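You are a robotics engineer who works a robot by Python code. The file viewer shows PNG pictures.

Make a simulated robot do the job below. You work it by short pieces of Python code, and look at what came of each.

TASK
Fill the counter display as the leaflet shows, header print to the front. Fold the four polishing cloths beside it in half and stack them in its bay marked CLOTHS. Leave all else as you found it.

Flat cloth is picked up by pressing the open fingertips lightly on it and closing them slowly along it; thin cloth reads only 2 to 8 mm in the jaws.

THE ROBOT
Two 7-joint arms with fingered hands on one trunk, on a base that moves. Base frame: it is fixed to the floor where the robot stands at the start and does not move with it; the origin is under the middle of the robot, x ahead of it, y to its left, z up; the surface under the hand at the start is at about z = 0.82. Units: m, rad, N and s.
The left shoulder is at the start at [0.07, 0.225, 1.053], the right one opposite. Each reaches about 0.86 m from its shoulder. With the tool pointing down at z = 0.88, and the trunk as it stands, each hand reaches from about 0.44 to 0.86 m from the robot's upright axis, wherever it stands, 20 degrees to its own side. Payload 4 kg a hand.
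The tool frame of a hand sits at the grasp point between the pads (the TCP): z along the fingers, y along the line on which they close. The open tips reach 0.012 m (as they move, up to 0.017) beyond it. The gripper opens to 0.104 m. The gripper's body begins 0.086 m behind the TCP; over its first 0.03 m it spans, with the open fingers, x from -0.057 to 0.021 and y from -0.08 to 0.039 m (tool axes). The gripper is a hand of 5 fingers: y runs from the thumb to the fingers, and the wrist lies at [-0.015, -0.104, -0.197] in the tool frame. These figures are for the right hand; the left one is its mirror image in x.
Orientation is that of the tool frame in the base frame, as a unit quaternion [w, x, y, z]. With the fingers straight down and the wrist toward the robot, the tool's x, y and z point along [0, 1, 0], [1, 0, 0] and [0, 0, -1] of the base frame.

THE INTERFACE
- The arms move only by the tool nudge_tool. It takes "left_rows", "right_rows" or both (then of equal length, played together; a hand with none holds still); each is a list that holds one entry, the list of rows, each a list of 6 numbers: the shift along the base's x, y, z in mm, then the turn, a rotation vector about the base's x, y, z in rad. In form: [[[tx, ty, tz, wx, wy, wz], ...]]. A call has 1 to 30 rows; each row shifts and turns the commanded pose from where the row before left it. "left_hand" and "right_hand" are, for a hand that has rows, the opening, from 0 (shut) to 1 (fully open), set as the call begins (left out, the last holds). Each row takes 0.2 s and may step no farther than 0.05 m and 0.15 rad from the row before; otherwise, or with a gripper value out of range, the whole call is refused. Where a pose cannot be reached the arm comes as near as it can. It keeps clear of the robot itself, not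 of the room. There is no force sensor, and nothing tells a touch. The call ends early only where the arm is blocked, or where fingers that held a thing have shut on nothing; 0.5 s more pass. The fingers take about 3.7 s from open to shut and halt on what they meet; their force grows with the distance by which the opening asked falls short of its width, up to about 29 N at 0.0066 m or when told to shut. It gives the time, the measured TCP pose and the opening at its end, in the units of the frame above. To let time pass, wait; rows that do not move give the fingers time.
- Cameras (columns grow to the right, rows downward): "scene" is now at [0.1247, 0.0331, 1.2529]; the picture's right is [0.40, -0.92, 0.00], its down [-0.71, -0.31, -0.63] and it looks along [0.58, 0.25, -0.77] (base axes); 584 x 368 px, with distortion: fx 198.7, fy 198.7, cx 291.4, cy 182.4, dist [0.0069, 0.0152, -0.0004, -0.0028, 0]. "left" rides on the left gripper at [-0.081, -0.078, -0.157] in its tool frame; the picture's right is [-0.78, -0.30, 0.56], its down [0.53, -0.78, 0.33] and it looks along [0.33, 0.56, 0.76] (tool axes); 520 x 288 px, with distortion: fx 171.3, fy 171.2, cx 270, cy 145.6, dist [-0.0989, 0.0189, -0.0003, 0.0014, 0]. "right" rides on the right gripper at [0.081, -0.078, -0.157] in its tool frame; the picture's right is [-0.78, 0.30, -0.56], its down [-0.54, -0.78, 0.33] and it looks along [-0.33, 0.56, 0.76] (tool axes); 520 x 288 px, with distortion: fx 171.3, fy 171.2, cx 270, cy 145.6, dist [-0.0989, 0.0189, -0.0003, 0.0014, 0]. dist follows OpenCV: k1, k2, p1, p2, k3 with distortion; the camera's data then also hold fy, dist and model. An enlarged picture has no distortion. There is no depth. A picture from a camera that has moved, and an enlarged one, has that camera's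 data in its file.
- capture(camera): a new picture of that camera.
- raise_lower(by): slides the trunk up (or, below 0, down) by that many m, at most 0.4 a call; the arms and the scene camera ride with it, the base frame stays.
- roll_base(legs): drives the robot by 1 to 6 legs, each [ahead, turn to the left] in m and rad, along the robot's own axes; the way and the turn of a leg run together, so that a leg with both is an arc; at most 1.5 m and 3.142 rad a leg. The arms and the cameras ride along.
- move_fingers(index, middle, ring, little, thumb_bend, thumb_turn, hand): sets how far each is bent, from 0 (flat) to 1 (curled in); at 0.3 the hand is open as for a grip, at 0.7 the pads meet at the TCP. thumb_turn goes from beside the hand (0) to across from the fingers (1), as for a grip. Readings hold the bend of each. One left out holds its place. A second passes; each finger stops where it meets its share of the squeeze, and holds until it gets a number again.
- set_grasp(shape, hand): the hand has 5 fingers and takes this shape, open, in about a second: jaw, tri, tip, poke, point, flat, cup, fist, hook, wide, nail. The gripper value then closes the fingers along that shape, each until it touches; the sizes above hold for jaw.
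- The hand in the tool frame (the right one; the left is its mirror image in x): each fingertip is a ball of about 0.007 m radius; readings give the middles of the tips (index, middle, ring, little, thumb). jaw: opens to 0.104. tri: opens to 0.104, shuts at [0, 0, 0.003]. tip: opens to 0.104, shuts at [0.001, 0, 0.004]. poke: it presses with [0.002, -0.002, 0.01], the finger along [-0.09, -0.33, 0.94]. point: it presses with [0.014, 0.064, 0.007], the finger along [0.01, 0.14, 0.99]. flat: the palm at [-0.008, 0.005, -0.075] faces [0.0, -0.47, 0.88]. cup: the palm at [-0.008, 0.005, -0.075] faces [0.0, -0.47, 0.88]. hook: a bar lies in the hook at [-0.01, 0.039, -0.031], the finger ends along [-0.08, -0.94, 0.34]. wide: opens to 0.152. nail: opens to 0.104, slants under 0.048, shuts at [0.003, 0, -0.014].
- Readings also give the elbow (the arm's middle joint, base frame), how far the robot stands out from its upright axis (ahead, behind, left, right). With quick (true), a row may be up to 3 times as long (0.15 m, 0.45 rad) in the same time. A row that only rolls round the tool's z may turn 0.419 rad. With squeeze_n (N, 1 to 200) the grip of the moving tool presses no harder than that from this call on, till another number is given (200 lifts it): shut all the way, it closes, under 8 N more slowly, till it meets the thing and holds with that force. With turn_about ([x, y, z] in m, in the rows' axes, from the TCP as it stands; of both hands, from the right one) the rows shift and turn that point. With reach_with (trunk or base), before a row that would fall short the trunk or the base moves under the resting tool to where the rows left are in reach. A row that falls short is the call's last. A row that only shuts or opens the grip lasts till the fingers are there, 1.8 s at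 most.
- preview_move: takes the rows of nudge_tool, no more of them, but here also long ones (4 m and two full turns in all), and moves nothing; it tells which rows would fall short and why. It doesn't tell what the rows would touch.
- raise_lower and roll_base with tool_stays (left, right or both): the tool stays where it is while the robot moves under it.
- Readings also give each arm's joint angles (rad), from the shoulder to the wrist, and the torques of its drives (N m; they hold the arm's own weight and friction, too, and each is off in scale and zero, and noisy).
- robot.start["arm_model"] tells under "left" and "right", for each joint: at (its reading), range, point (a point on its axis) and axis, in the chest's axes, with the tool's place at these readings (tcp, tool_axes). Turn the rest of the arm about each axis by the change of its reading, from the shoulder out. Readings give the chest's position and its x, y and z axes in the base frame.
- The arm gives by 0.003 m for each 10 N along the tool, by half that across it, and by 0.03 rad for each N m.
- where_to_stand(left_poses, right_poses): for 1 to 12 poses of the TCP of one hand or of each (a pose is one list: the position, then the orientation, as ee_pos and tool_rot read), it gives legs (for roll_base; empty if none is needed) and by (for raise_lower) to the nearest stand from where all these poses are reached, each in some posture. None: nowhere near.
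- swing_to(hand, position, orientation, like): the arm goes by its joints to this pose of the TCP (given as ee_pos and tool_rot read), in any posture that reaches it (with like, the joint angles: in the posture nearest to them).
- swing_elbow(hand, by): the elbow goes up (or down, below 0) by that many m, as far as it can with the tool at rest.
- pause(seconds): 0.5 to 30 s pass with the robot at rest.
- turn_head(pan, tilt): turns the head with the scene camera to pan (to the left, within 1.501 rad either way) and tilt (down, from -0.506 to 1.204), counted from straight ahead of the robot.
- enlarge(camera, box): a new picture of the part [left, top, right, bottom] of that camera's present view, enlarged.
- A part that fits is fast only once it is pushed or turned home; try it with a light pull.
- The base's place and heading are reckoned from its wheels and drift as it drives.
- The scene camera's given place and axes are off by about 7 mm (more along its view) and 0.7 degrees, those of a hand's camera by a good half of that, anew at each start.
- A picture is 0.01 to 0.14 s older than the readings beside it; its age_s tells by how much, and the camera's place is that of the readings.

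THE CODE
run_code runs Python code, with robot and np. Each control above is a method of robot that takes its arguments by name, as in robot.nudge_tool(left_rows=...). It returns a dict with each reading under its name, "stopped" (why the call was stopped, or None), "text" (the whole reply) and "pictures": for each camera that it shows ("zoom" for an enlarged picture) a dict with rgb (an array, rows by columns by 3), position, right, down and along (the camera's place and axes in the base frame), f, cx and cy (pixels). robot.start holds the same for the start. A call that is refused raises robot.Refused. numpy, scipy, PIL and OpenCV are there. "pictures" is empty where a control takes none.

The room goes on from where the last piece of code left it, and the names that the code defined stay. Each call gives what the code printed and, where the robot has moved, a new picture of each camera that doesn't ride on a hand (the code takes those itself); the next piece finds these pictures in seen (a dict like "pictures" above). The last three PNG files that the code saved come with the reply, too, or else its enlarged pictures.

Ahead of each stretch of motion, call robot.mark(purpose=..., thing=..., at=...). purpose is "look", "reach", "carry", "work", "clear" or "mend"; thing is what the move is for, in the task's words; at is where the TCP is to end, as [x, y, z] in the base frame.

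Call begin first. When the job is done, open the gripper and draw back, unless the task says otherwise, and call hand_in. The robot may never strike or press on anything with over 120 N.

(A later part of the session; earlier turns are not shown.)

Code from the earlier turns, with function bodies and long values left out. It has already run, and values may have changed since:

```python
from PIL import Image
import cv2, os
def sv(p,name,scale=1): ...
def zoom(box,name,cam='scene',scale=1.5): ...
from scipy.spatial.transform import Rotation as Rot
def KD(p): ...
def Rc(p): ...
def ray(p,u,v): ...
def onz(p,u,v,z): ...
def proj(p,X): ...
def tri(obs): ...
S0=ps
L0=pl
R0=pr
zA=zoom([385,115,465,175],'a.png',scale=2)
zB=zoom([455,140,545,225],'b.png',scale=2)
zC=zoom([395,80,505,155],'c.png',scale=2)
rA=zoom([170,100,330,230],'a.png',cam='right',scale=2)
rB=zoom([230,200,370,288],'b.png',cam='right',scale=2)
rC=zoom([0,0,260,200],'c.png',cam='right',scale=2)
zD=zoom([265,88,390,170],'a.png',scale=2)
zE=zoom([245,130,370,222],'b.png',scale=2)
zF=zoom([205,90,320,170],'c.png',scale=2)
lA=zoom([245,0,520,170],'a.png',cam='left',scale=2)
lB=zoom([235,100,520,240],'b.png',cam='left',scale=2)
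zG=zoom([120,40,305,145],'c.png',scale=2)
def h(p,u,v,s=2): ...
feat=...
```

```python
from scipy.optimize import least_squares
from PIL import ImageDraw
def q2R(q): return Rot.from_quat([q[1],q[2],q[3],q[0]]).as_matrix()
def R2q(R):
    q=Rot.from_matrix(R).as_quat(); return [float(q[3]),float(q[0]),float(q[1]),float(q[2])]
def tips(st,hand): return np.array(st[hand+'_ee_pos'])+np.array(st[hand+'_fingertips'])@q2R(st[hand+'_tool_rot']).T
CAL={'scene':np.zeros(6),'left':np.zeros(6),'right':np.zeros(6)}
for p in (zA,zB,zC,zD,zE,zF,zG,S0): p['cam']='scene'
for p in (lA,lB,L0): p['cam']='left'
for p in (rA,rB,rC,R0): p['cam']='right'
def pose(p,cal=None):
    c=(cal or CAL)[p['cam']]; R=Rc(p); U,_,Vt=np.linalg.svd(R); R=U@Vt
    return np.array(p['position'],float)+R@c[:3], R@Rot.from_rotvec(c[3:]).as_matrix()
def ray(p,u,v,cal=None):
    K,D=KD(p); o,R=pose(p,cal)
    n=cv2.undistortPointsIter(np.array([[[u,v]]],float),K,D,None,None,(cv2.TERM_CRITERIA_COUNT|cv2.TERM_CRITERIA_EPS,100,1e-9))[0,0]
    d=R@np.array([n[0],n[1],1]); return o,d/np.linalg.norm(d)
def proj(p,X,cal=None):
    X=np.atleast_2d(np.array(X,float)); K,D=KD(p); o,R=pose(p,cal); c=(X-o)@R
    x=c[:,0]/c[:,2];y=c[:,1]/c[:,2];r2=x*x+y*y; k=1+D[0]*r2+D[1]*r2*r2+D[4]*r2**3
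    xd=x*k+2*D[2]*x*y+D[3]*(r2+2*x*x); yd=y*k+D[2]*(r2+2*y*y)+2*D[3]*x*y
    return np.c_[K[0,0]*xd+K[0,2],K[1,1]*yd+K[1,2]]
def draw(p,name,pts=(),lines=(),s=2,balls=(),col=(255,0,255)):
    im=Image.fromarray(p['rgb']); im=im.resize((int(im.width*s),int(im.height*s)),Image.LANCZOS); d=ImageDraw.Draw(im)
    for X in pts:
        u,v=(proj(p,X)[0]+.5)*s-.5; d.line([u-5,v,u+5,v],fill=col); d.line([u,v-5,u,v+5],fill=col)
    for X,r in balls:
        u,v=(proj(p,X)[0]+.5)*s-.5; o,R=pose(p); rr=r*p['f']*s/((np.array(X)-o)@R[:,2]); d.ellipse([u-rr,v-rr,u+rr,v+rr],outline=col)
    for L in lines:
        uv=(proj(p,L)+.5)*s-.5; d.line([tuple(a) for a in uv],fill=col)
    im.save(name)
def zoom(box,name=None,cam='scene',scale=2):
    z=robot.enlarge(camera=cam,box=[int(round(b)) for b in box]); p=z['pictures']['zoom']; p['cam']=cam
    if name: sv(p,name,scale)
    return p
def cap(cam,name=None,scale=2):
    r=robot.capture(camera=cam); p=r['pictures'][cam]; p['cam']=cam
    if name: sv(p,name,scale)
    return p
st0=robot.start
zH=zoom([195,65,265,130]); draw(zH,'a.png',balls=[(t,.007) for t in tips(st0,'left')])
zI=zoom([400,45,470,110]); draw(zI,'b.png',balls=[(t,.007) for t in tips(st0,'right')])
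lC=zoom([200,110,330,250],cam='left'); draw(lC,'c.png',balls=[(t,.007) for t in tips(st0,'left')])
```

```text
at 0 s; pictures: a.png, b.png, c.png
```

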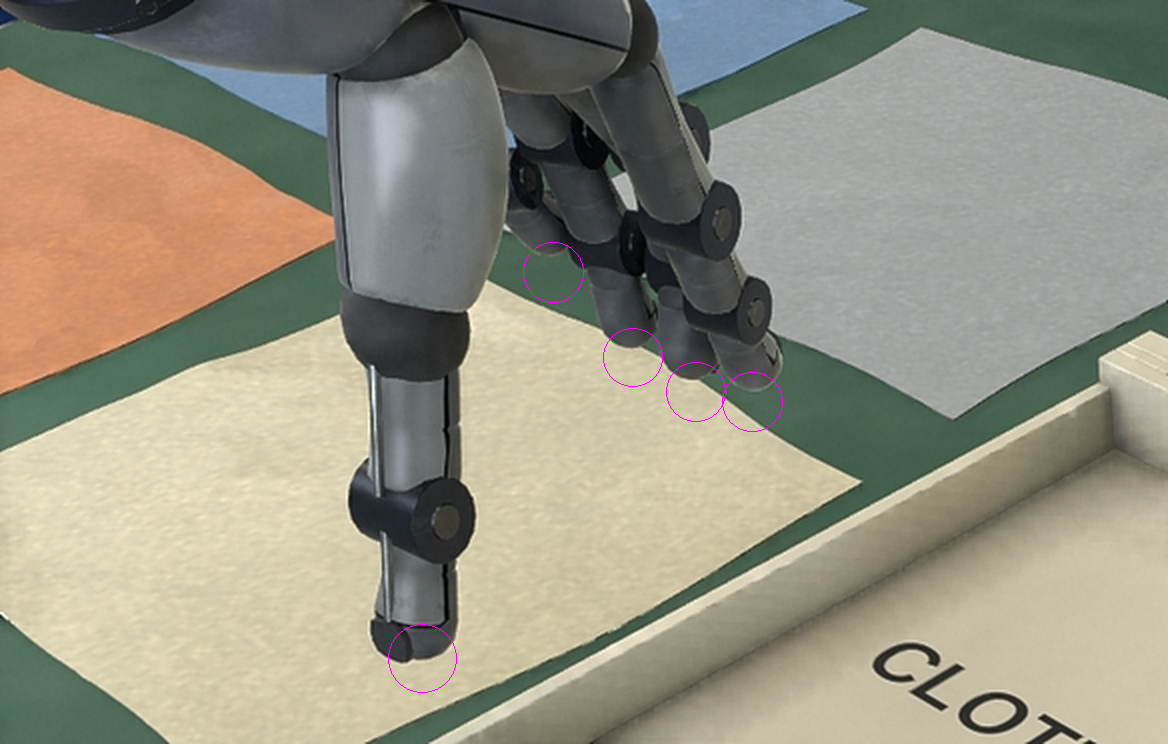

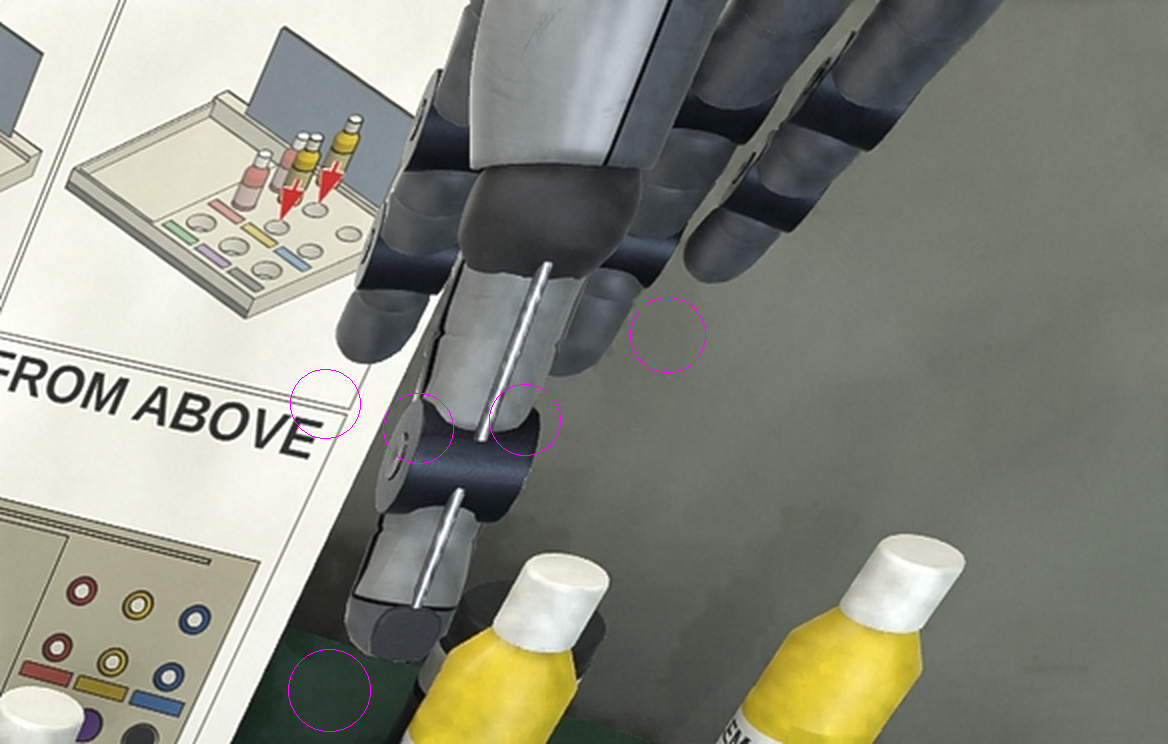

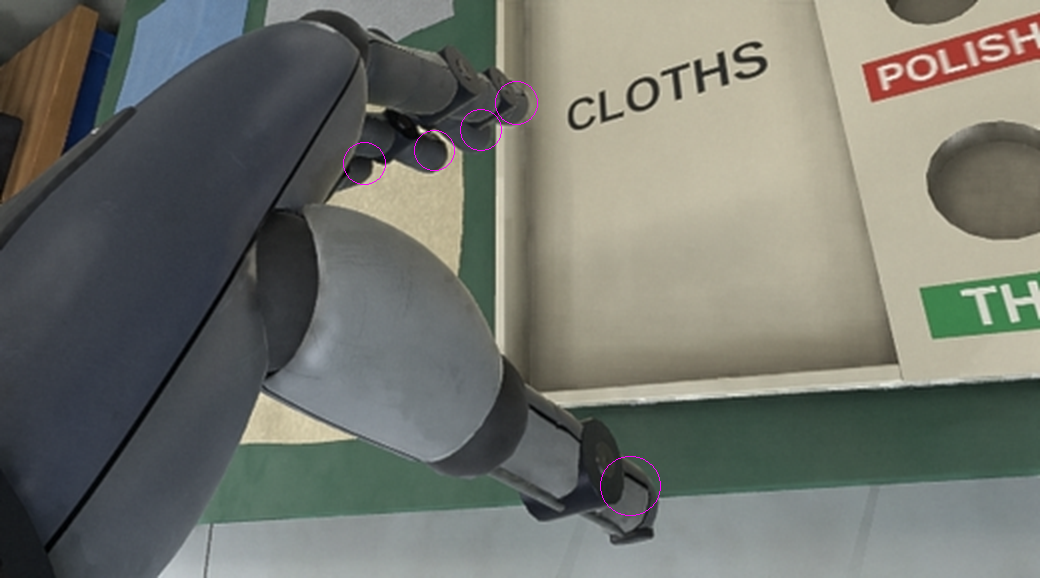

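```python
tl=tips(st0,'left');tr=tips(st0,'right')
lC['cam']='left'
known=[(h(zH,751,360),tl[0],.0012),(h(zH,690,349),tl[1],.0012),(h(zH,624,317),tl[2],.0012),(h(zH,546,224),tl[3],.002),(h(zH,420,625),tl[4],.002),
(h(zI,370,329),tr[0],.0012),(h(zI,720,247),tr[3],.0012),(h(zI,392,620),tr[4],.002),
(h(lC,512,103),tl[0],.001),(h(lC,478,131),tl[1],.001),(h(lC,427,152),tl[2],.001)]
planes=[['pol_b','oil_b','cle_b','pol_f','oil_f','cle_f','thin','med','polishTL','polishTR','polishBR','thinBL','medBR','deckBL'],['slotL','slotR','backR','backLf'],['hdrFL','hdrBL','hdrFR'],['leafBR','leafBL'],['redcap','bluecap']]
def nrm(o):
    p,u,v=o;K,D=KD(p); return cv2.undistortPointsIter(np.array([[[u,v]]],float),K,D,None,None,(cv2.TERM_CRITERIA_COUNT|cv2.TERM_CRITERIA_EPS,100,1e-9))[0,0]
def BA(feat,known,planes,sig=0.0006,verbose=True,extra=None):
    names=list(feat); cams=['scene','left','right']
    X0=[tri(feat[k])[0] for k in names]
    x0=np.r_[np.concatenate([CAL[c] for c in cams]),np.ravel(X0)]
    ob=[(i,o[0],np.r_[nrm(o),1]) for i,k in enumerate(names) for o in feat[k]]
    kn=[(X,o[0],np.r_[nrm(o),1],s) for o,X,s in known]
    def err(X,p,n,cal,cache):
        if id(p) not in cache: cache[id(p)]=pose(p,cal)
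        o,R=cache[id(p)]; c=(X-o)@R; d=n/np.linalg.norm(n); e=c-d*(c@d)
        return e
    def f(x):
        cal={c:x[6*i:6*i+6] for i,c in enumerate(cams)}; X=x[18:].reshape(-1,3); r=[];cache={}
        for i,p,n in ob: r+=list(err(X[i],p,n,cal,cache)/sig)
        for Xk,p,n,s in kn: r+=list(err(Xk,p,n,cal,cache)/s)
        for pl in planes:
            z=np.array([X[names.index(k),2] for k in pl if k in names]); r+=list((z-z.mean())/0.0003)
        for c in cams:
            s=1 if c=='scene' else .55
            r+=list(cal[c][:3]/(np.array([.005,.005,.008])*s))+list(cal[c][3:]/(0.008*s))
        if extra: r+=extra(dict(zip(names,X)))
        return np.array(r)
    sol=least_squares(f,x0,x_scale=0.001)
    for i,c in enumerate(cams): CAL[c]=sol.x[6*i:6*i+6].copy()
    P=dict(zip(names,sol.x[18:].reshape(-1,3)))
    cov=np.linalg.inv(sol.jac.T@sol.jac); sd=np.sqrt(np.diag(cov))
    if verbose:
        print('cost',2*sol.cost,len(sol.fun)); 
        for i,c in enumerate(cams): print(c,CAL[c],'+-',sd[6*i:6*i+6])
        for i,k in enumerate(names): print(k,P[k],sd[18+3*i:21+3*i],tri(feat[k])[1])
        for o,X,s in known: 
            oo,d=ray(*o); print('known',round(float(np.linalg.norm(np.cross(X-oo,d))),4),end='; ')
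    return P
P=BA(feat,known,planes)
```

```text
cost 461.99723784259453 268
scene [-0.011   0.0037  0.0122 -0.002   0.0107  0.0143] +- [0.0018 0.0012 0.0012 0.0021 0.0025 0.002 ]
left [ 0.     -0.0002  0.0054 -0.0024  0.009  -0.0097] +- [0.0008 0.0008 0.0019 0.0028 0.0026 0.0025]
right [ 0.0015  0.0006  0.01   -0.0021  0.0051  0.0057] +- [0.0012 0.0014 0.0015 0.0026 0.0028 0.0023]
pol_b [0.6365 0.1894 0.856 ] [0.0022 0.0008 0.0019] [0.0006, 0.0004, 0.0003]
oil_b [0.6122 0.1186 0.8561] [0.0022 0.0007 0.0019] [0.0003, 0.0005, 0.0004]
cle_b [0.5879 0.0479 0.8562] [0.0021 0.0008 0.0019] [0.0006, 0.0009, 0.0004]
pol_f [0.5656 0.2136 0.856 ] [0.0019 0.0008 0.0019] [0.0003, 0.0003, 0.0001]
oil_f [0.5413 0.1431 0.8561] [0.0019 0.0007 0.0019] [0.0001, 0.0002, 0.0001]
cle_f [0.5175 0.072  0.8561] [0.0019 0.0008 0.0019] [0.0004, 0.0004]
thin [0.4853 0.2411 0.8561] [0.0016 0.0009 0.0019] [0.0003, 0.0003]
med [0.4609 0.1704 0.8562] [0.0016 0.0009 0.0019] [0.0001, 0.0001]
slotL [0.7549 0.3209 0.8654] [0.0028 0.0013 0.0019] [0.0011, 0.0011, 0.0001]
slotR [0.6584 0.0381 0.8655] [0.0025 0.0008 0.0019] [0.0004, 0.0005, 0.0003]
backR [ 0.6517 -0.0219  0.8657] [0.0025 0.001  0.0019] [0.0002, 0.0002]
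backLf [0.7674 0.3753 0.8668] [0.0028 0.0016 0.0019] [0.0062, 0.0064, 0.0017]
hdrFL [ 0.6325 -0.0592  0.8456] [0.0025 0.0011 0.0021] [0.0003, 0.0003]
hdrBL [ 0.7937 -0.1054  0.8456] [0.0033 0.0014 0.0021] [0.0005, 0.0005]
hdrFR [ 0.5509 -0.347   0.8456] [0.0025 0.0026 0.0021] [0.0002, 0.0002]
leafBR [ 0.8125 -0.0636  0.8251] [0.0035 0.0013 0.0023] [0.0001, 0.0001]
leafBL [0.8728 0.3523 0.8249] [0.0036 0.0017 0.0023] [0.0018, 0.0024, 0.0011]
redcap [ 0.7236 -0.0037  0.9279] [0.0028 0.0009 0.0018] [0.0001, 0.0001]
bluecap [ 0.5297 -0.2784  0.9279] [0.0023 0.0022 0.0017] [0.0002, 0.0002]
purple [ 0.5607 -0.0324  0.8797] [0.0021 0.001  0.002 ] [0.0002, 0.0002]
polishTL [0.5516 0.2532 0.8561] [0.0019 0.0009 0.0019] [0.0006, 0.0006]
polishTR [0.5309 0.1916 0.8561] [0.0018 0.0008 0.0019] [0.0005, 0.0009, 0.0009]
polishBR [0.515  0.1967 0.856 ] [0.0017 0.0008 0.0019] [0.0005, 0.0005, 0.0001]
thinBL [0.4481 0.2894 0.8561] [0.0015 0.0011 0.0019] [0.0005, 0.0005]
medBR [0.4025 0.1567 0.8561] [0.0014 0.0009 0.0019] [0.0003, 0.0003]
deckBL [0.7063 0.2122 0.8557] [0.0026 0.0009 0.0019] [0.0008, 0.0009, 0.0002]
known 0.0012; known 0.0013; known 0.0007; known 0.0022; known 0.0009; known 0.0011; known 0.0019; known 0.0003; known 0.0009; known 0.0018; known 0.0014;
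at 0 s; pictures: none, as the robot has not moved
```

```python
feat.pop('backLf'); feat['leafBL']=feat['leafBL'][:2]
P=BA(feat,known,planes)
print()
def oz(p,u,v,z,s=2): 
    q=h(p,u,v,s); return onz(*q,z)
def onz(p,u,v,z):
    o,d=ray(p,u,v); return o+d*(z-o[2])/d[2]
def ortho(p,z,x0,x1,y0,y1,res=0.001,name=None,frame=None,grid=0.05):
    # picture up = +x , left = +y
    xs=np.arange(x1,x0,-res); ys=np.arange(y1,y0,-res)
    X,Y=np.meshgrid(xs,ys,indexing='ij'); W=np.c_[X.ravel(),Y.ravel(),np.full(X.size,z)]
    if frame is not None: W=frame(W)
    uv=proj(p,W).reshape(X.shape+(2,)).astype(np.float32)
    im=cv2.remap(p['rgb'],uv[...,0],uv[...,1],cv2.INTER_CUBIC)
    if name:
        I=Image.fromarray(im); d=ImageDraw.Draw(I,'RGBA')
        if grid:
            for x in np.arange(np.ceil(x0/grid)*grid,x1,grid):
                r=(x1-x)/res; d.line([0,r,I.width,r],fill=(255,255,255,70)); d.text((2,r),'%.3f'%x,fill=(255,255,0,255))
            for y in np.arange(np.ceil(y0/grid)*grid,y1,grid):
                c=(y1-y)/res; d.line([c,0,c,I.height],fill=(255,255,255,70)); d.text((c+2,2),'%.3f'%y,fill=(255,255,0,255))
        I.save(name)
    return im
_=ortho(S0,0.82,0.1,1.3,-0.6,1.2,res=0.0015,name='a.png',grid=0.1)
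```

```text
cost 40.44402692381293 255
scene [-0.008   0.0043  0.01   -0.0039  0.0051  0.0124] +- [0.0018 0.0012 0.0012 0.0022 0.0026 0.002 ]
left [ 0.0015 -0.0011  0.0042 -0.0029  0.0004 -0.0024] +- [0.0009 0.0008 0.0019 0.0028 0.0028 0.0025]
right [0.0022 0.0009 0.0112 0.0012 0.0026 0.0032] +- [0.0012 0.0015 0.0015 0.0029 0.0029 0.0024]
pol_b [0.6372 0.1897 0.854 ] [0.0023 0.0008 0.0019] [0.0003, 0.0003, 0.0002]
oil_b [0.6128 0.1186 0.8541] [0.0022 0.0007 0.0019] [0.0002, 0.0003, 0.0002]
cle_b [0.5884 0.0476 0.8541] [0.0022 0.0008 0.0019] [0.0002, 0.0003, 0.0001]
pol_f [0.5661 0.2139 0.8541] [0.0019 0.0008 0.0019] [0.0, 0.0003, 0.0003]
oil_f [0.5417 0.143  0.8541] [0.0019 0.0007 0.0019] [0.0, 0.0002, 0.0002]
cle_f [0.5176 0.0718 0.8541] [0.0019 0.0008 0.002 ] [0.0001, 0.0001]
thin [0.4856 0.2416 0.8541] [0.0016 0.001  0.0019] [0.0, 0.0]
med [0.461  0.1704 0.8541] [0.0016 0.0009 0.0019] [0.0, 0.0]
slotL [0.7582 0.3233 0.8616] [0.0028 0.0014 0.002 ] [0.0004, 0.0005, 0.0001]
slotR [0.6604 0.0375 0.8615] [0.0025 0.0008 0.002 ] [0.0001, 0.0003, 0.0004]
backR [ 0.6545 -0.0227  0.8615] [0.0025 0.001  0.002 ] [0.0002, 0.0002]
hdrFL [ 0.6344 -0.06    0.8426] [0.0025 0.0011 0.0022] [0.0003, 0.0003]
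hdrBL [ 0.7967 -0.1057  0.8426] [0.0035 0.0014 0.0022] [0.0004, 0.0004]
hdrFR [ 0.5536 -0.3497  0.8426] [0.0025 0.0027 0.0022] [0.0002, 0.0002]
leafBR [ 0.8134 -0.063   0.8241] [0.0038 0.0013 0.0027] [0.0002, 0.0002]
leafBL [0.8729 0.3534 0.8241] [0.0043 0.0018 0.0027] [0.0, 0.0]
redcap [ 0.7257 -0.0039  0.9257] [0.0029 0.0009 0.0018] [0.0001, 0.0001]
bluecap [ 0.5319 -0.2807  0.9257] [0.0023 0.0022 0.0018] [0.0001, 0.0001]
purple [ 0.5619 -0.0333  0.8776] [0.0022 0.001  0.0021] [0.0003, 0.0003]
polishTL [0.5524 0.2539 0.854 ] [0.0019 0.001  0.0019] [0.0, 0.0]
polishTR [0.5312 0.1917 0.8541] [0.0018 0.0008 0.0019] [0.0003, 0.0006, 0.0006]
polishBR [0.5152 0.1969 0.854 ] [0.0018 0.0008 0.0019] [0.0004, 0.0004, 0.0002]
thinBL [0.4483 0.2904 0.854 ] [0.0015 0.0011 0.0019] [0.0002, 0.0002]
medBR [0.4024 0.1566 0.854 ] [0.0015 0.0009 0.002 ] [0.0, 0.0]
deckBL [0.7072 0.2128 0.8538] [0.0026 0.0009 0.0019] [0.0004, 0.0004, 0.0003]
known 0.0002; known 0.0008; known 0.001; known 0.0012; known 0.0006; known 0.0004; known 0.0011; known 0.0009; known 0.0003; known 0.001; known 0.0002;
at 0 s; pictures: a.png
```

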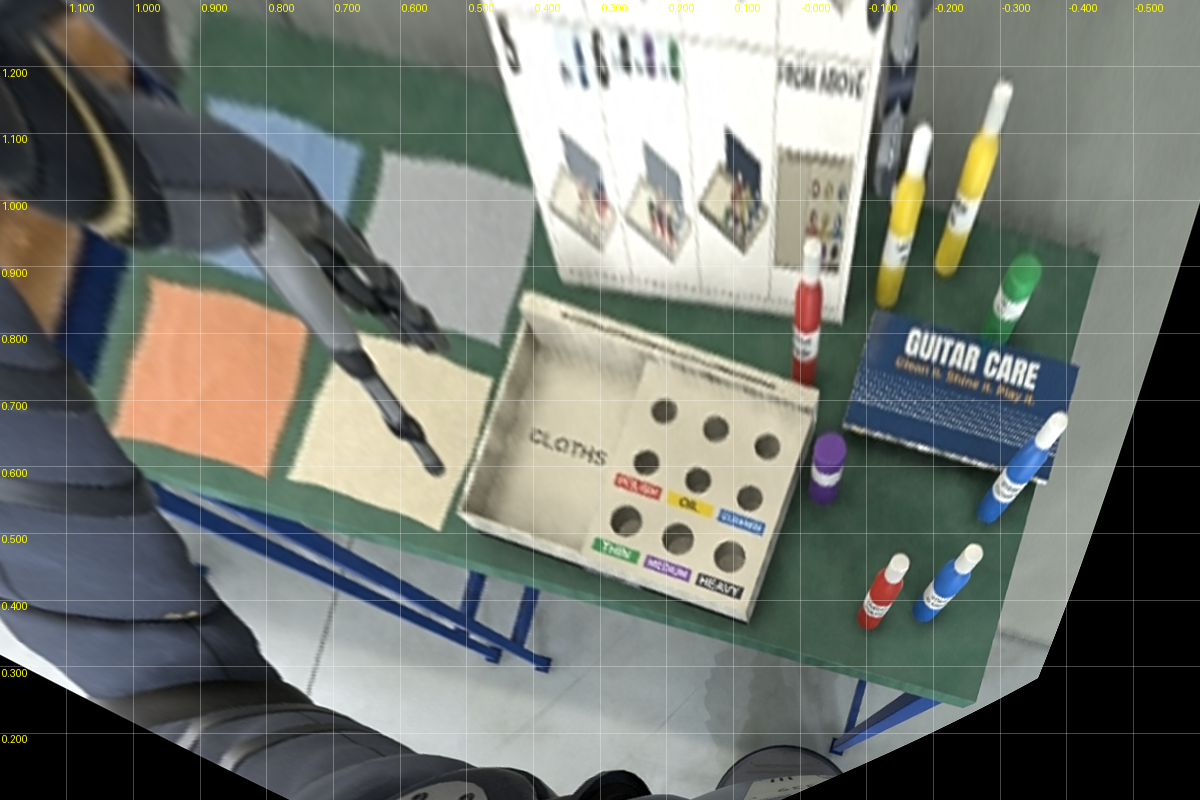

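```python
zJ=zoom([380,200,495,272],'a.png')
zK=zoom([405,85,475,130],'b.png')
print('yel1',oz(zC,426,155,.9257),'yel2',oz(zC,733,139,.9257),'green',oz(zC,925,516,.8776))
for n,(u,v) in dict(FR=(1007,712),BR=(1052,270),BL=(476,92)).items(): print(n,oz(S0,u,v,.82))
print('FL?',oz(zG,27,408,.82), oz(zG,558,742,.82))
for n,(u,v) in dict(footR=(714,668),footL=(393,393),footL2=(355,367)).items(): print(n,oz(S0,u,v,0))
AM=robot.start['arm_model']
def fk(hand,q,full=False):
    m=AM[hand]; R=np.eye(3); t=np.zeros(3); pts=[];axs=[]
    for i in range(7):
        a=np.array(m['axis'][i]);a/=np.linalg.norm(a);p=np.array(m['point'][i])
        pts.append(R@p+t);axs.append(R@a)
        Ri=Rot.from_rotvec(a*(q[i]-m['at'][i])).as_matrix()
        t=t+R@(p-Ri@p); R=R@Ri
    T=R@np.array(m['tcp'])+t; RR=R@np.array(m['tool_axes']).T
    return (T,RR,np.array(pts),np.array(axs)) if full else (T,RR)
for hd in('left','right'):
    T,RR,pts,axs=fk(hd,st0[hd+'_joint angles'],True); print(T+st0['chest position'],np.linalg.norm(pts[3]-pts[1]),np.linalg.norm(pts[5]-pts[3]))
print(robot.start['text'][:1500])
```

```text
yel1 [ 0.852  -0.1282  0.9257] yel2 [ 0.9006 -0.2185  0.9257] green [ 0.7873 -0.2863  0.8776]
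FR [ 0.2477 -0.263   0.82  ]
BR [ 0.9164 -0.4482  0.82  ]
BL [1.2908 0.889  0.82  ]
FL? [0.5855 0.9804 0.82  ] [0.4568 0.4617 0.82  ]
footR [ 0.2878 -0.2368  0.    ]
footL [0.6431 1.0509 0.    ]
footL2 [0.6866 1.2736 0.    ]
[0.4866 0.3619 0.9773] 0.33063618892692703 0.31061913976014777
[ 0.6093 -0.0379  1.0473] 0.33061212854306393 0.3106330632780142
time_s: 0.0
left_ee_pos: [0.4866, 0.3617, 0.9771]
left_tool_rot: [0.0, 0.707, 0.707, 0.0]
left_grip_width: 0.1037
left_shape: jaw
left_bend: [0.3, 0.3, 0.3, 0.3, 0.3, 0.97]
left_fingertips: [[-0.0065, 0.0583, 0.0026], [0.0104, 0.0594, 0.0043], [0.0281, 0.0608, 0.0001], [0.0429, 0.0574, -0.019], [-0.0002, -0.0588, 0.0018]]
left_joint angles: [0.918, 1.189, -0.353, 2.047, 1.216, -1.686, 0.576]
left_joint torques: [6.81, 5.42, 6.07, 0.9, -0.44, 1.11, 0.08]
left_elbow: [0.184, 0.529, 0.99]
right_ee_pos: [0.6096, -0.0377, 1.0473]
right_tool_rot: [-0.001, 0.708, 0.706, -0.001]
right_grip_width: 0.1037
right_shape: jaw
right_bend: [0.3, 0.3, 0.3, 0.3, 0.3, 0.97]
right_fingertips: [[0.007, 0.0581, 0.0031], [-0.011, 0.0584, 0.0048], [-0.0281, 0.0586, 0.0001], [-0.0432, 0.0564, -0.0192], [0.0007, -0.0591, 0.0023]]
right_joint angles: [1.728, 0.304, -1.19, 1.45, 1.079, -1.716, 1.019]
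right_joint torques: [15.54, 0.55, 5.92, 1.08, -0.8, 0.63, -0.24]
right_elbow: [0.385, -0.306, 1.111]
trunk travel left (down, up): [-0.548, 0.392]
robot x, y, heading: [-0.0009, -0.0025, 0.001]
stands out: [0.68, 0.27, 0.61, 0.38]
chest position: [0.0002, 0.0003, 1.0532]
chest axes: [[1.0, 0.0, -0.0002], [0.0, 1.0, -0.0001], [0.0002, 0.0001, 1.0]]
head pan, tilt: [0.414, 0.887]
at 0 s; pictures: a.png, b.png
```

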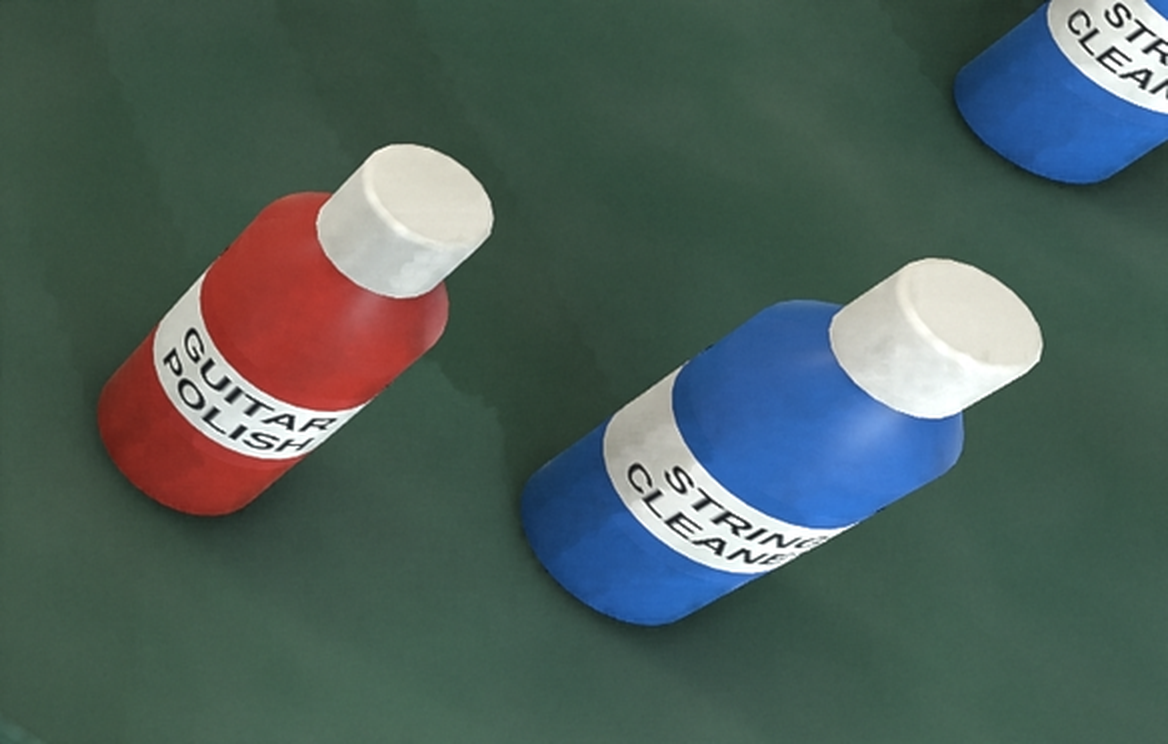

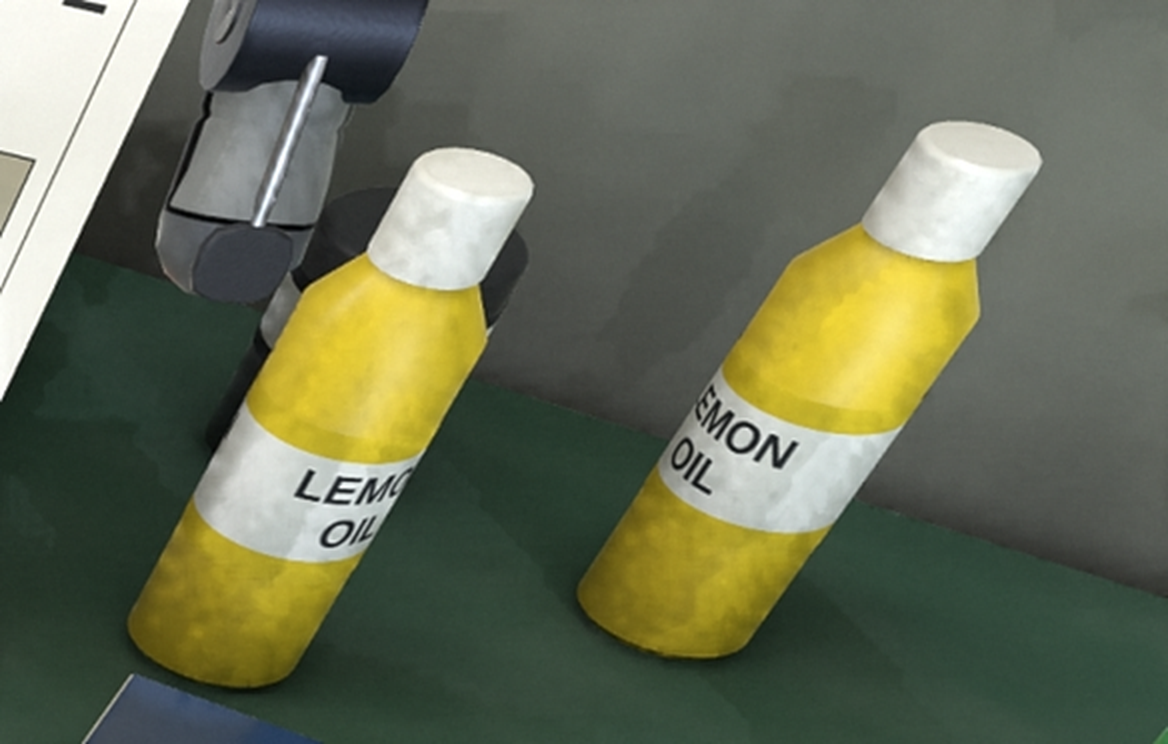

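```python
def circ(c,r,z=None,R=np.eye(3),n=48):
    t=np.linspace(0,2*np.pi,n+1); c=np.array(c,float).copy()
    if z is not None: c[2]=z
    return c+np.c_[r*np.cos(t),r*np.sin(t),0*t]@R.T
red2=oz(zJ,430,196,.9257); blue2=oz(zJ,970,315,.9257); print(red2,blue2)
ZT=0.82
def botl(c,zt=ZT): return [circ(c,.010,zt+.105),circ(c,.0105,zt+.088),circ(c,.016,zt+.077),circ(c,.016,zt+.001)]
draw(zJ,'a.png',lines=botl(red2)+botl(blue2))
y1=oz(zK,472,178,.9257); y2=oz(zK,980,146,.9257); blk=oz(zK,428,240,.8776); print(y1,y2,blk)
draw(zK,'b.png',lines=botl(y1)+botl(y2)+[circ(blk,.0215),circ(blk,.021,ZT)])
P['heavy']=oz(zE,680,433,.8541); print(P['heavy'])
draw(zE,'c.png',lines=[circ(P[k],.018) for k in ['oil_b','cle_b','pol_f','oil_f','cle_f']]+[circ(P[k],.023) for k in ['thin','med','heavy']]+[circ(P['heavy'],.023,.829),circ(P['cle_f'],.018,.829),circ(P['purple'],.0215),circ(P['purple'],.021,ZT)])
```

```text
[ 0.3729 -0.1026  0.9257] [ 0.3837 -0.1851  0.9257]
[ 0.8507 -0.1282  0.9257] [ 0.9014 -0.2183  0.9257] [ 0.9287 -0.1449  0.8776]
[0.4369 0.0997 0.8541]
at 0 s; pictures: a.png, b.png, c.png
```

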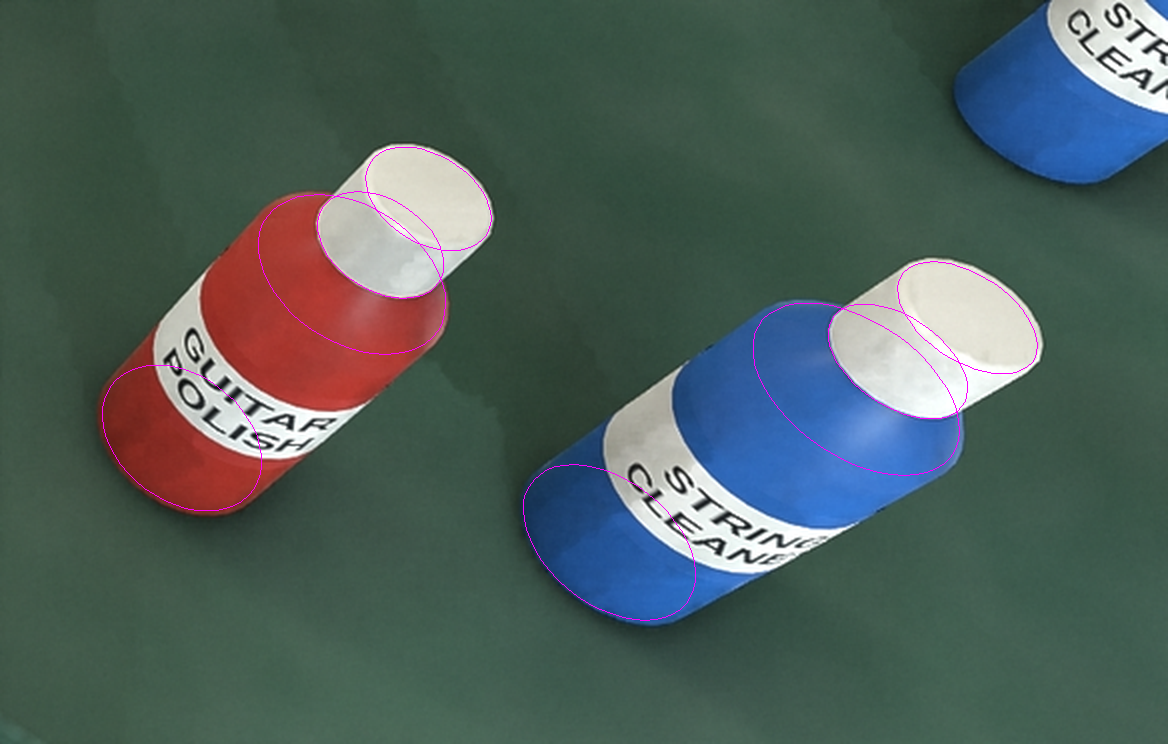

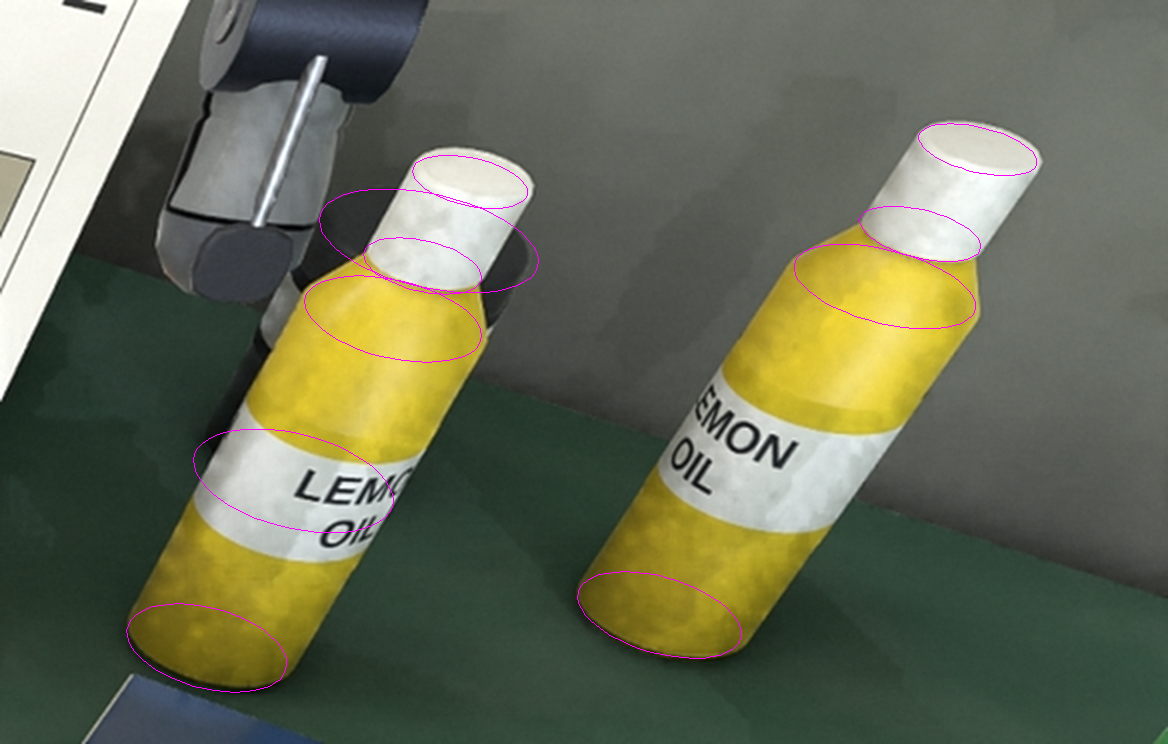

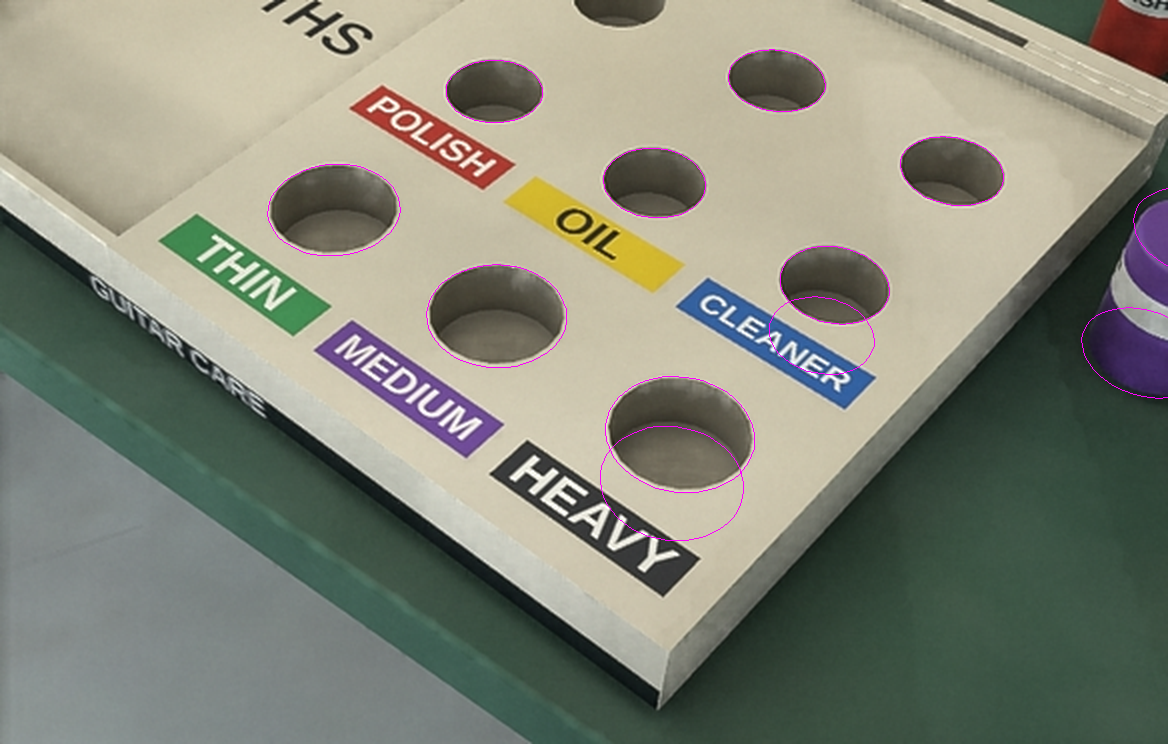

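```python
robot.mark(purpose='look',thing='header and the bottles',at=list(st0['right_ee_pos']))
st=robot.turn_head(pan=-0.35,tilt=0.95)
S1=cap('scene','a.png')
print({k:v for k,v in S1.items() if k!='rgb'}); print(st['text'][:300])
```

```text
{'position': array([ 0.1229, -0.0262,  1.2479]), 'right': array([-0.3424, -0.9396,  0.0002]), 'down': array([-0.7645,  0.2784, -0.5814]), 'along': array([ 0.5462, -0.1992, -0.8136]), 'f': 198.7, 'cx': 291.4, 'cy': 182.4, 'fy': 198.7, 'dist': array([ 0.0069,  0.0152, -0.0004, -0.0028,  0.    ]), 'model': 'radial', 'age_s': 0.071, 'cam': 'scene'}
time_s: 1.5
left_ee_pos: [0.4866, 0.3617, 0.9771]
left_tool_rot: [0.0, 0.707, 0.707, 0.0]
left_grip_width: 0.1037
left_shape: jaw
left_bend: [0.3, 0.3, 0.3, 0.3, 0.3, 0.97]
left_fingertips: [[-0.0065, 0.0583, 0.0026], [0.0104, 0.0594, 0.0043], [0.0281, 0.0608, 0.0001], [0.0429, 0.0574, -0.019], [-0.
at 2 s; pictures: scene, a.png
```

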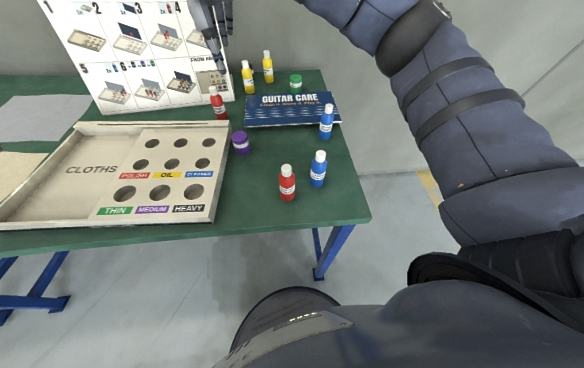

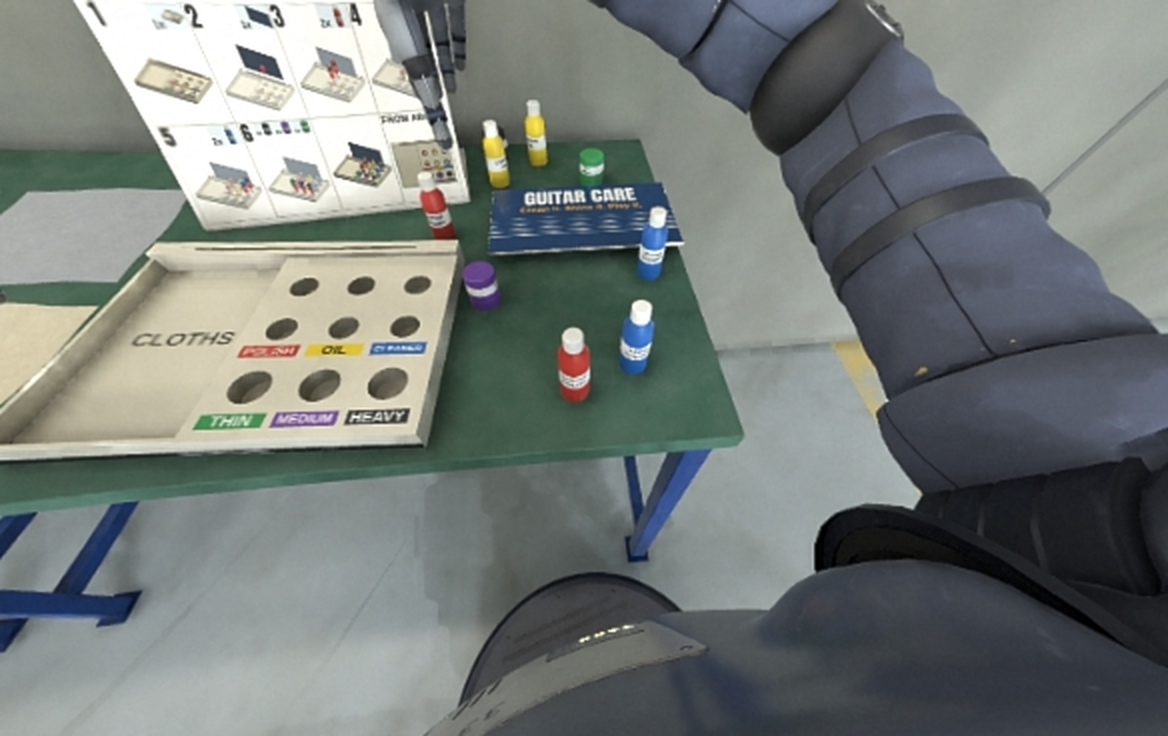

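```python
from scipy.ndimage import map_coordinates, gaussian_filter, gaussian_filter1d
def zoom_at(X,rad,cam='scene',full=None,name=None):
    full=full or cap(cam); X=np.atleast_2d(X); 
    pts=np.concatenate([X+d for d in np.r_[np.eye(3),-np.eye(3)]*rad]); uv=proj(full,pts)
    H,W=full['rgb'].shape[:2]; lo=uv.min(0);hi=uv.max(0); c=(lo+hi)/2; s=np.maximum((hi-lo)/2,[W/12,H/12])
    b=[max(0,c[0]-s[0]),max(0,c[1]-s[1]),min(W,c[0]+s[0]),min(H,c[1]+s[1])]
    return zoom(b,name,cam)
def samp(p,X,sm=0.7):
    key=('f',sm)
    if key not in p: p[key]=gaussian_filter(p['rgb'].astype(float),(sm,sm,0))
    uv=proj(p,X.reshape(-1,3)); 
    return np.stack([map_coordinates(p[key][...,k],[uv[:,1],uv[:,0]],order=1,cval=np.nan) for k in range(3)],-1).reshape(X.shape[:-1]+(3,))
def fit_hole(p,c,r,w=0.004,ang=None,fixr=False,sign=1):
    c=np.array(c,float); rr=r
    for it in range(3):
        t=np.linspace(0,2*np.pi,72,endpoint=False) if ang is None else ang
        s=np.linspace(-w,w,81); U=np.c_[np.cos(t),np.sin(t),0*t]
        X=c+U[:,None,:]*(rr+s)[None,:,None]; I=samp(p,X).mean(-1); g=sign*np.gradient(gaussian_filter1d(I,2,axis=1),axis=1)
        ok=~np.isnan(g).any(1); k=np.nanargmax(g[ok],1); E=X[ok][np.arange(ok.sum()),k][:,:2]
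        sol=least_squares(lambda x:np.linalg.norm(E-x[:2],axis=1)-(r if fixr else x[2]),np.r_[c[:2],rr],loss='cauchy',f_scale=0.0003,x_scale=.001)
        c[:2]=sol.x[:2]; rr=r if fixr else sol.x[2]; w=min(w,0.002)
    return c,rr,float(np.median(np.abs(sol.fun)))
HOLES=['pol_b','oil_b','cle_b','pol_f','oil_f','cle_f','thin','med','heavy']
def hr(k): return .022 if k in('thin','med','heavy') else .0178
def vob(p,X): 
    u,v=proj(p,X)[0]; return (p,u,v)
for k in HOLES:
    obs=[]
    for p in (zD,zE,lA,lB,rC,zoom_at(P[k],.03,full=S1)):
        uv=proj(p,circ(P[k],hr(k)+.002)); H,W=p['rgb'].shape[:2]
        if uv.min()<0 or uv[:,0].max()>W-1 or uv[:,1].max()>H-1: continue
        c,r,e=fit_hole(p,P[k],hr(k)); obs.append(vob(p,c)); print(k,p['cam'],(c-P[k])[:2]*1000,round(r*1000,2),round(e*1000,2))
    feat[k]=obs
planes[0].append('heavy')
z1=zoom([235,85,350,135],'a.png'); z2=zoom([150,105,240,135],'b.png'); z3=zoom([68,105,160,140],'c.png')
for zb in (.2,.3,.4,.5): print(zb,[np.round(np.linalg.norm(oz(S1,u,v,zb)[:2]),3) for u,v in [(595,573),(520,605),(462,700),(680,608)]])
```

```text
pol_b scene [ 0.3572 -0.0099] 17.93 0.15
pol_b left [0.9693 0.438 ] 17.79 0.16
pol_b right [-0.0899 -0.4823] 17.51 0.2
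pol_b scene [1.4641 2.2029] 18.06 0.05
oil_b scene [0.2506 0.1399] 18.0 0.1
oil_b scene [0.2275 0.193 ] 17.96 0.11
oil_b left [1.025 0.323] 17.94 0.12
oil_b right [ 0.1099 -0.1493] 17.51 0.14
oil_b scene [1.1018 2.0529] 18.04 0.1
cle_b scene [0.2443 0.086 ] 17.95 0.09
cle_b scene [0.2056 0.0765] 17.95 0.11
cle_b left [1.1658 0.1143] 18.03 0.15
cle_b right [0.2507 0.1051] 17.48 0.11
cle_b scene [0.851  1.8816] 18.04 0.06
pol_f scene [0.5903 0.3389] 17.96 0.1
pol_f scene [0.5375 0.4645] 17.95 0.1
pol_f left [0.9907 0.6447] 17.9 0.1
pol_f left [1.0363 0.6371] 17.98 0.12
pol_f right [ 0.2743 -0.6121] 17.66 0.1
pol_f scene [1.4349 2.6064] 18.07 0.1
oil_f scene [0.6111 0.2195] 17.99 0.1
oil_f scene [0.5785 0.2542] 17.94 0.1
oil_f left [1.0593 0.4395] 18.01 0.1
oil_f right [ 0.3637 -0.4391] 17.63 0.11
oil_f scene [1.2649 2.2785] 18.07 0.06
cle_f scene [0.3241 0.4176] 18.0 0.1
cle_f left [0.8559 0.3452] 18.05 0.09
cle_f scene [0.8634 2.2319] 18.06 0.05
thin scene [0.6794 0.5645] 21.99 0.1
thin scene [0.5998 0.6019] 21.92 0.11
thin left [0.91  0.709] 21.92 0.1
thin left [0.9344 0.6859] 21.93 0.1
thin scene [1.45   2.9056] 22.08 0.09
med scene [0.8478 0.5986] 21.97 0.1
med left [1.1282 0.7352] 22.0 0.1
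med left [1.2032 0.7159] 22.02 0.05
med scene [1.3818 2.6989] 22.07 0.1
heavy scene [0.5306 0.2351] 22.0 0.1
heavy scene [0.8512 2.1521] 22.08 0.1
0.2 [np.float64(0.268), np.float64(0.267), np.float64(0.273), np.float64(0.273)]
0.3 [np.float64(0.255), np.float64(0.252), np.float64(0.252), np.float64(0.254)]
0.4 [np.float64(0.241), np.float64(0.238), np.float64(0.231), np.float64(0.235)]
0.5 [np.float64(0.227), np.float64(0.224), np.float64(0.211), np.float64(0.217)]
at 2 s; pictures: a.png, b.png, c.png
```

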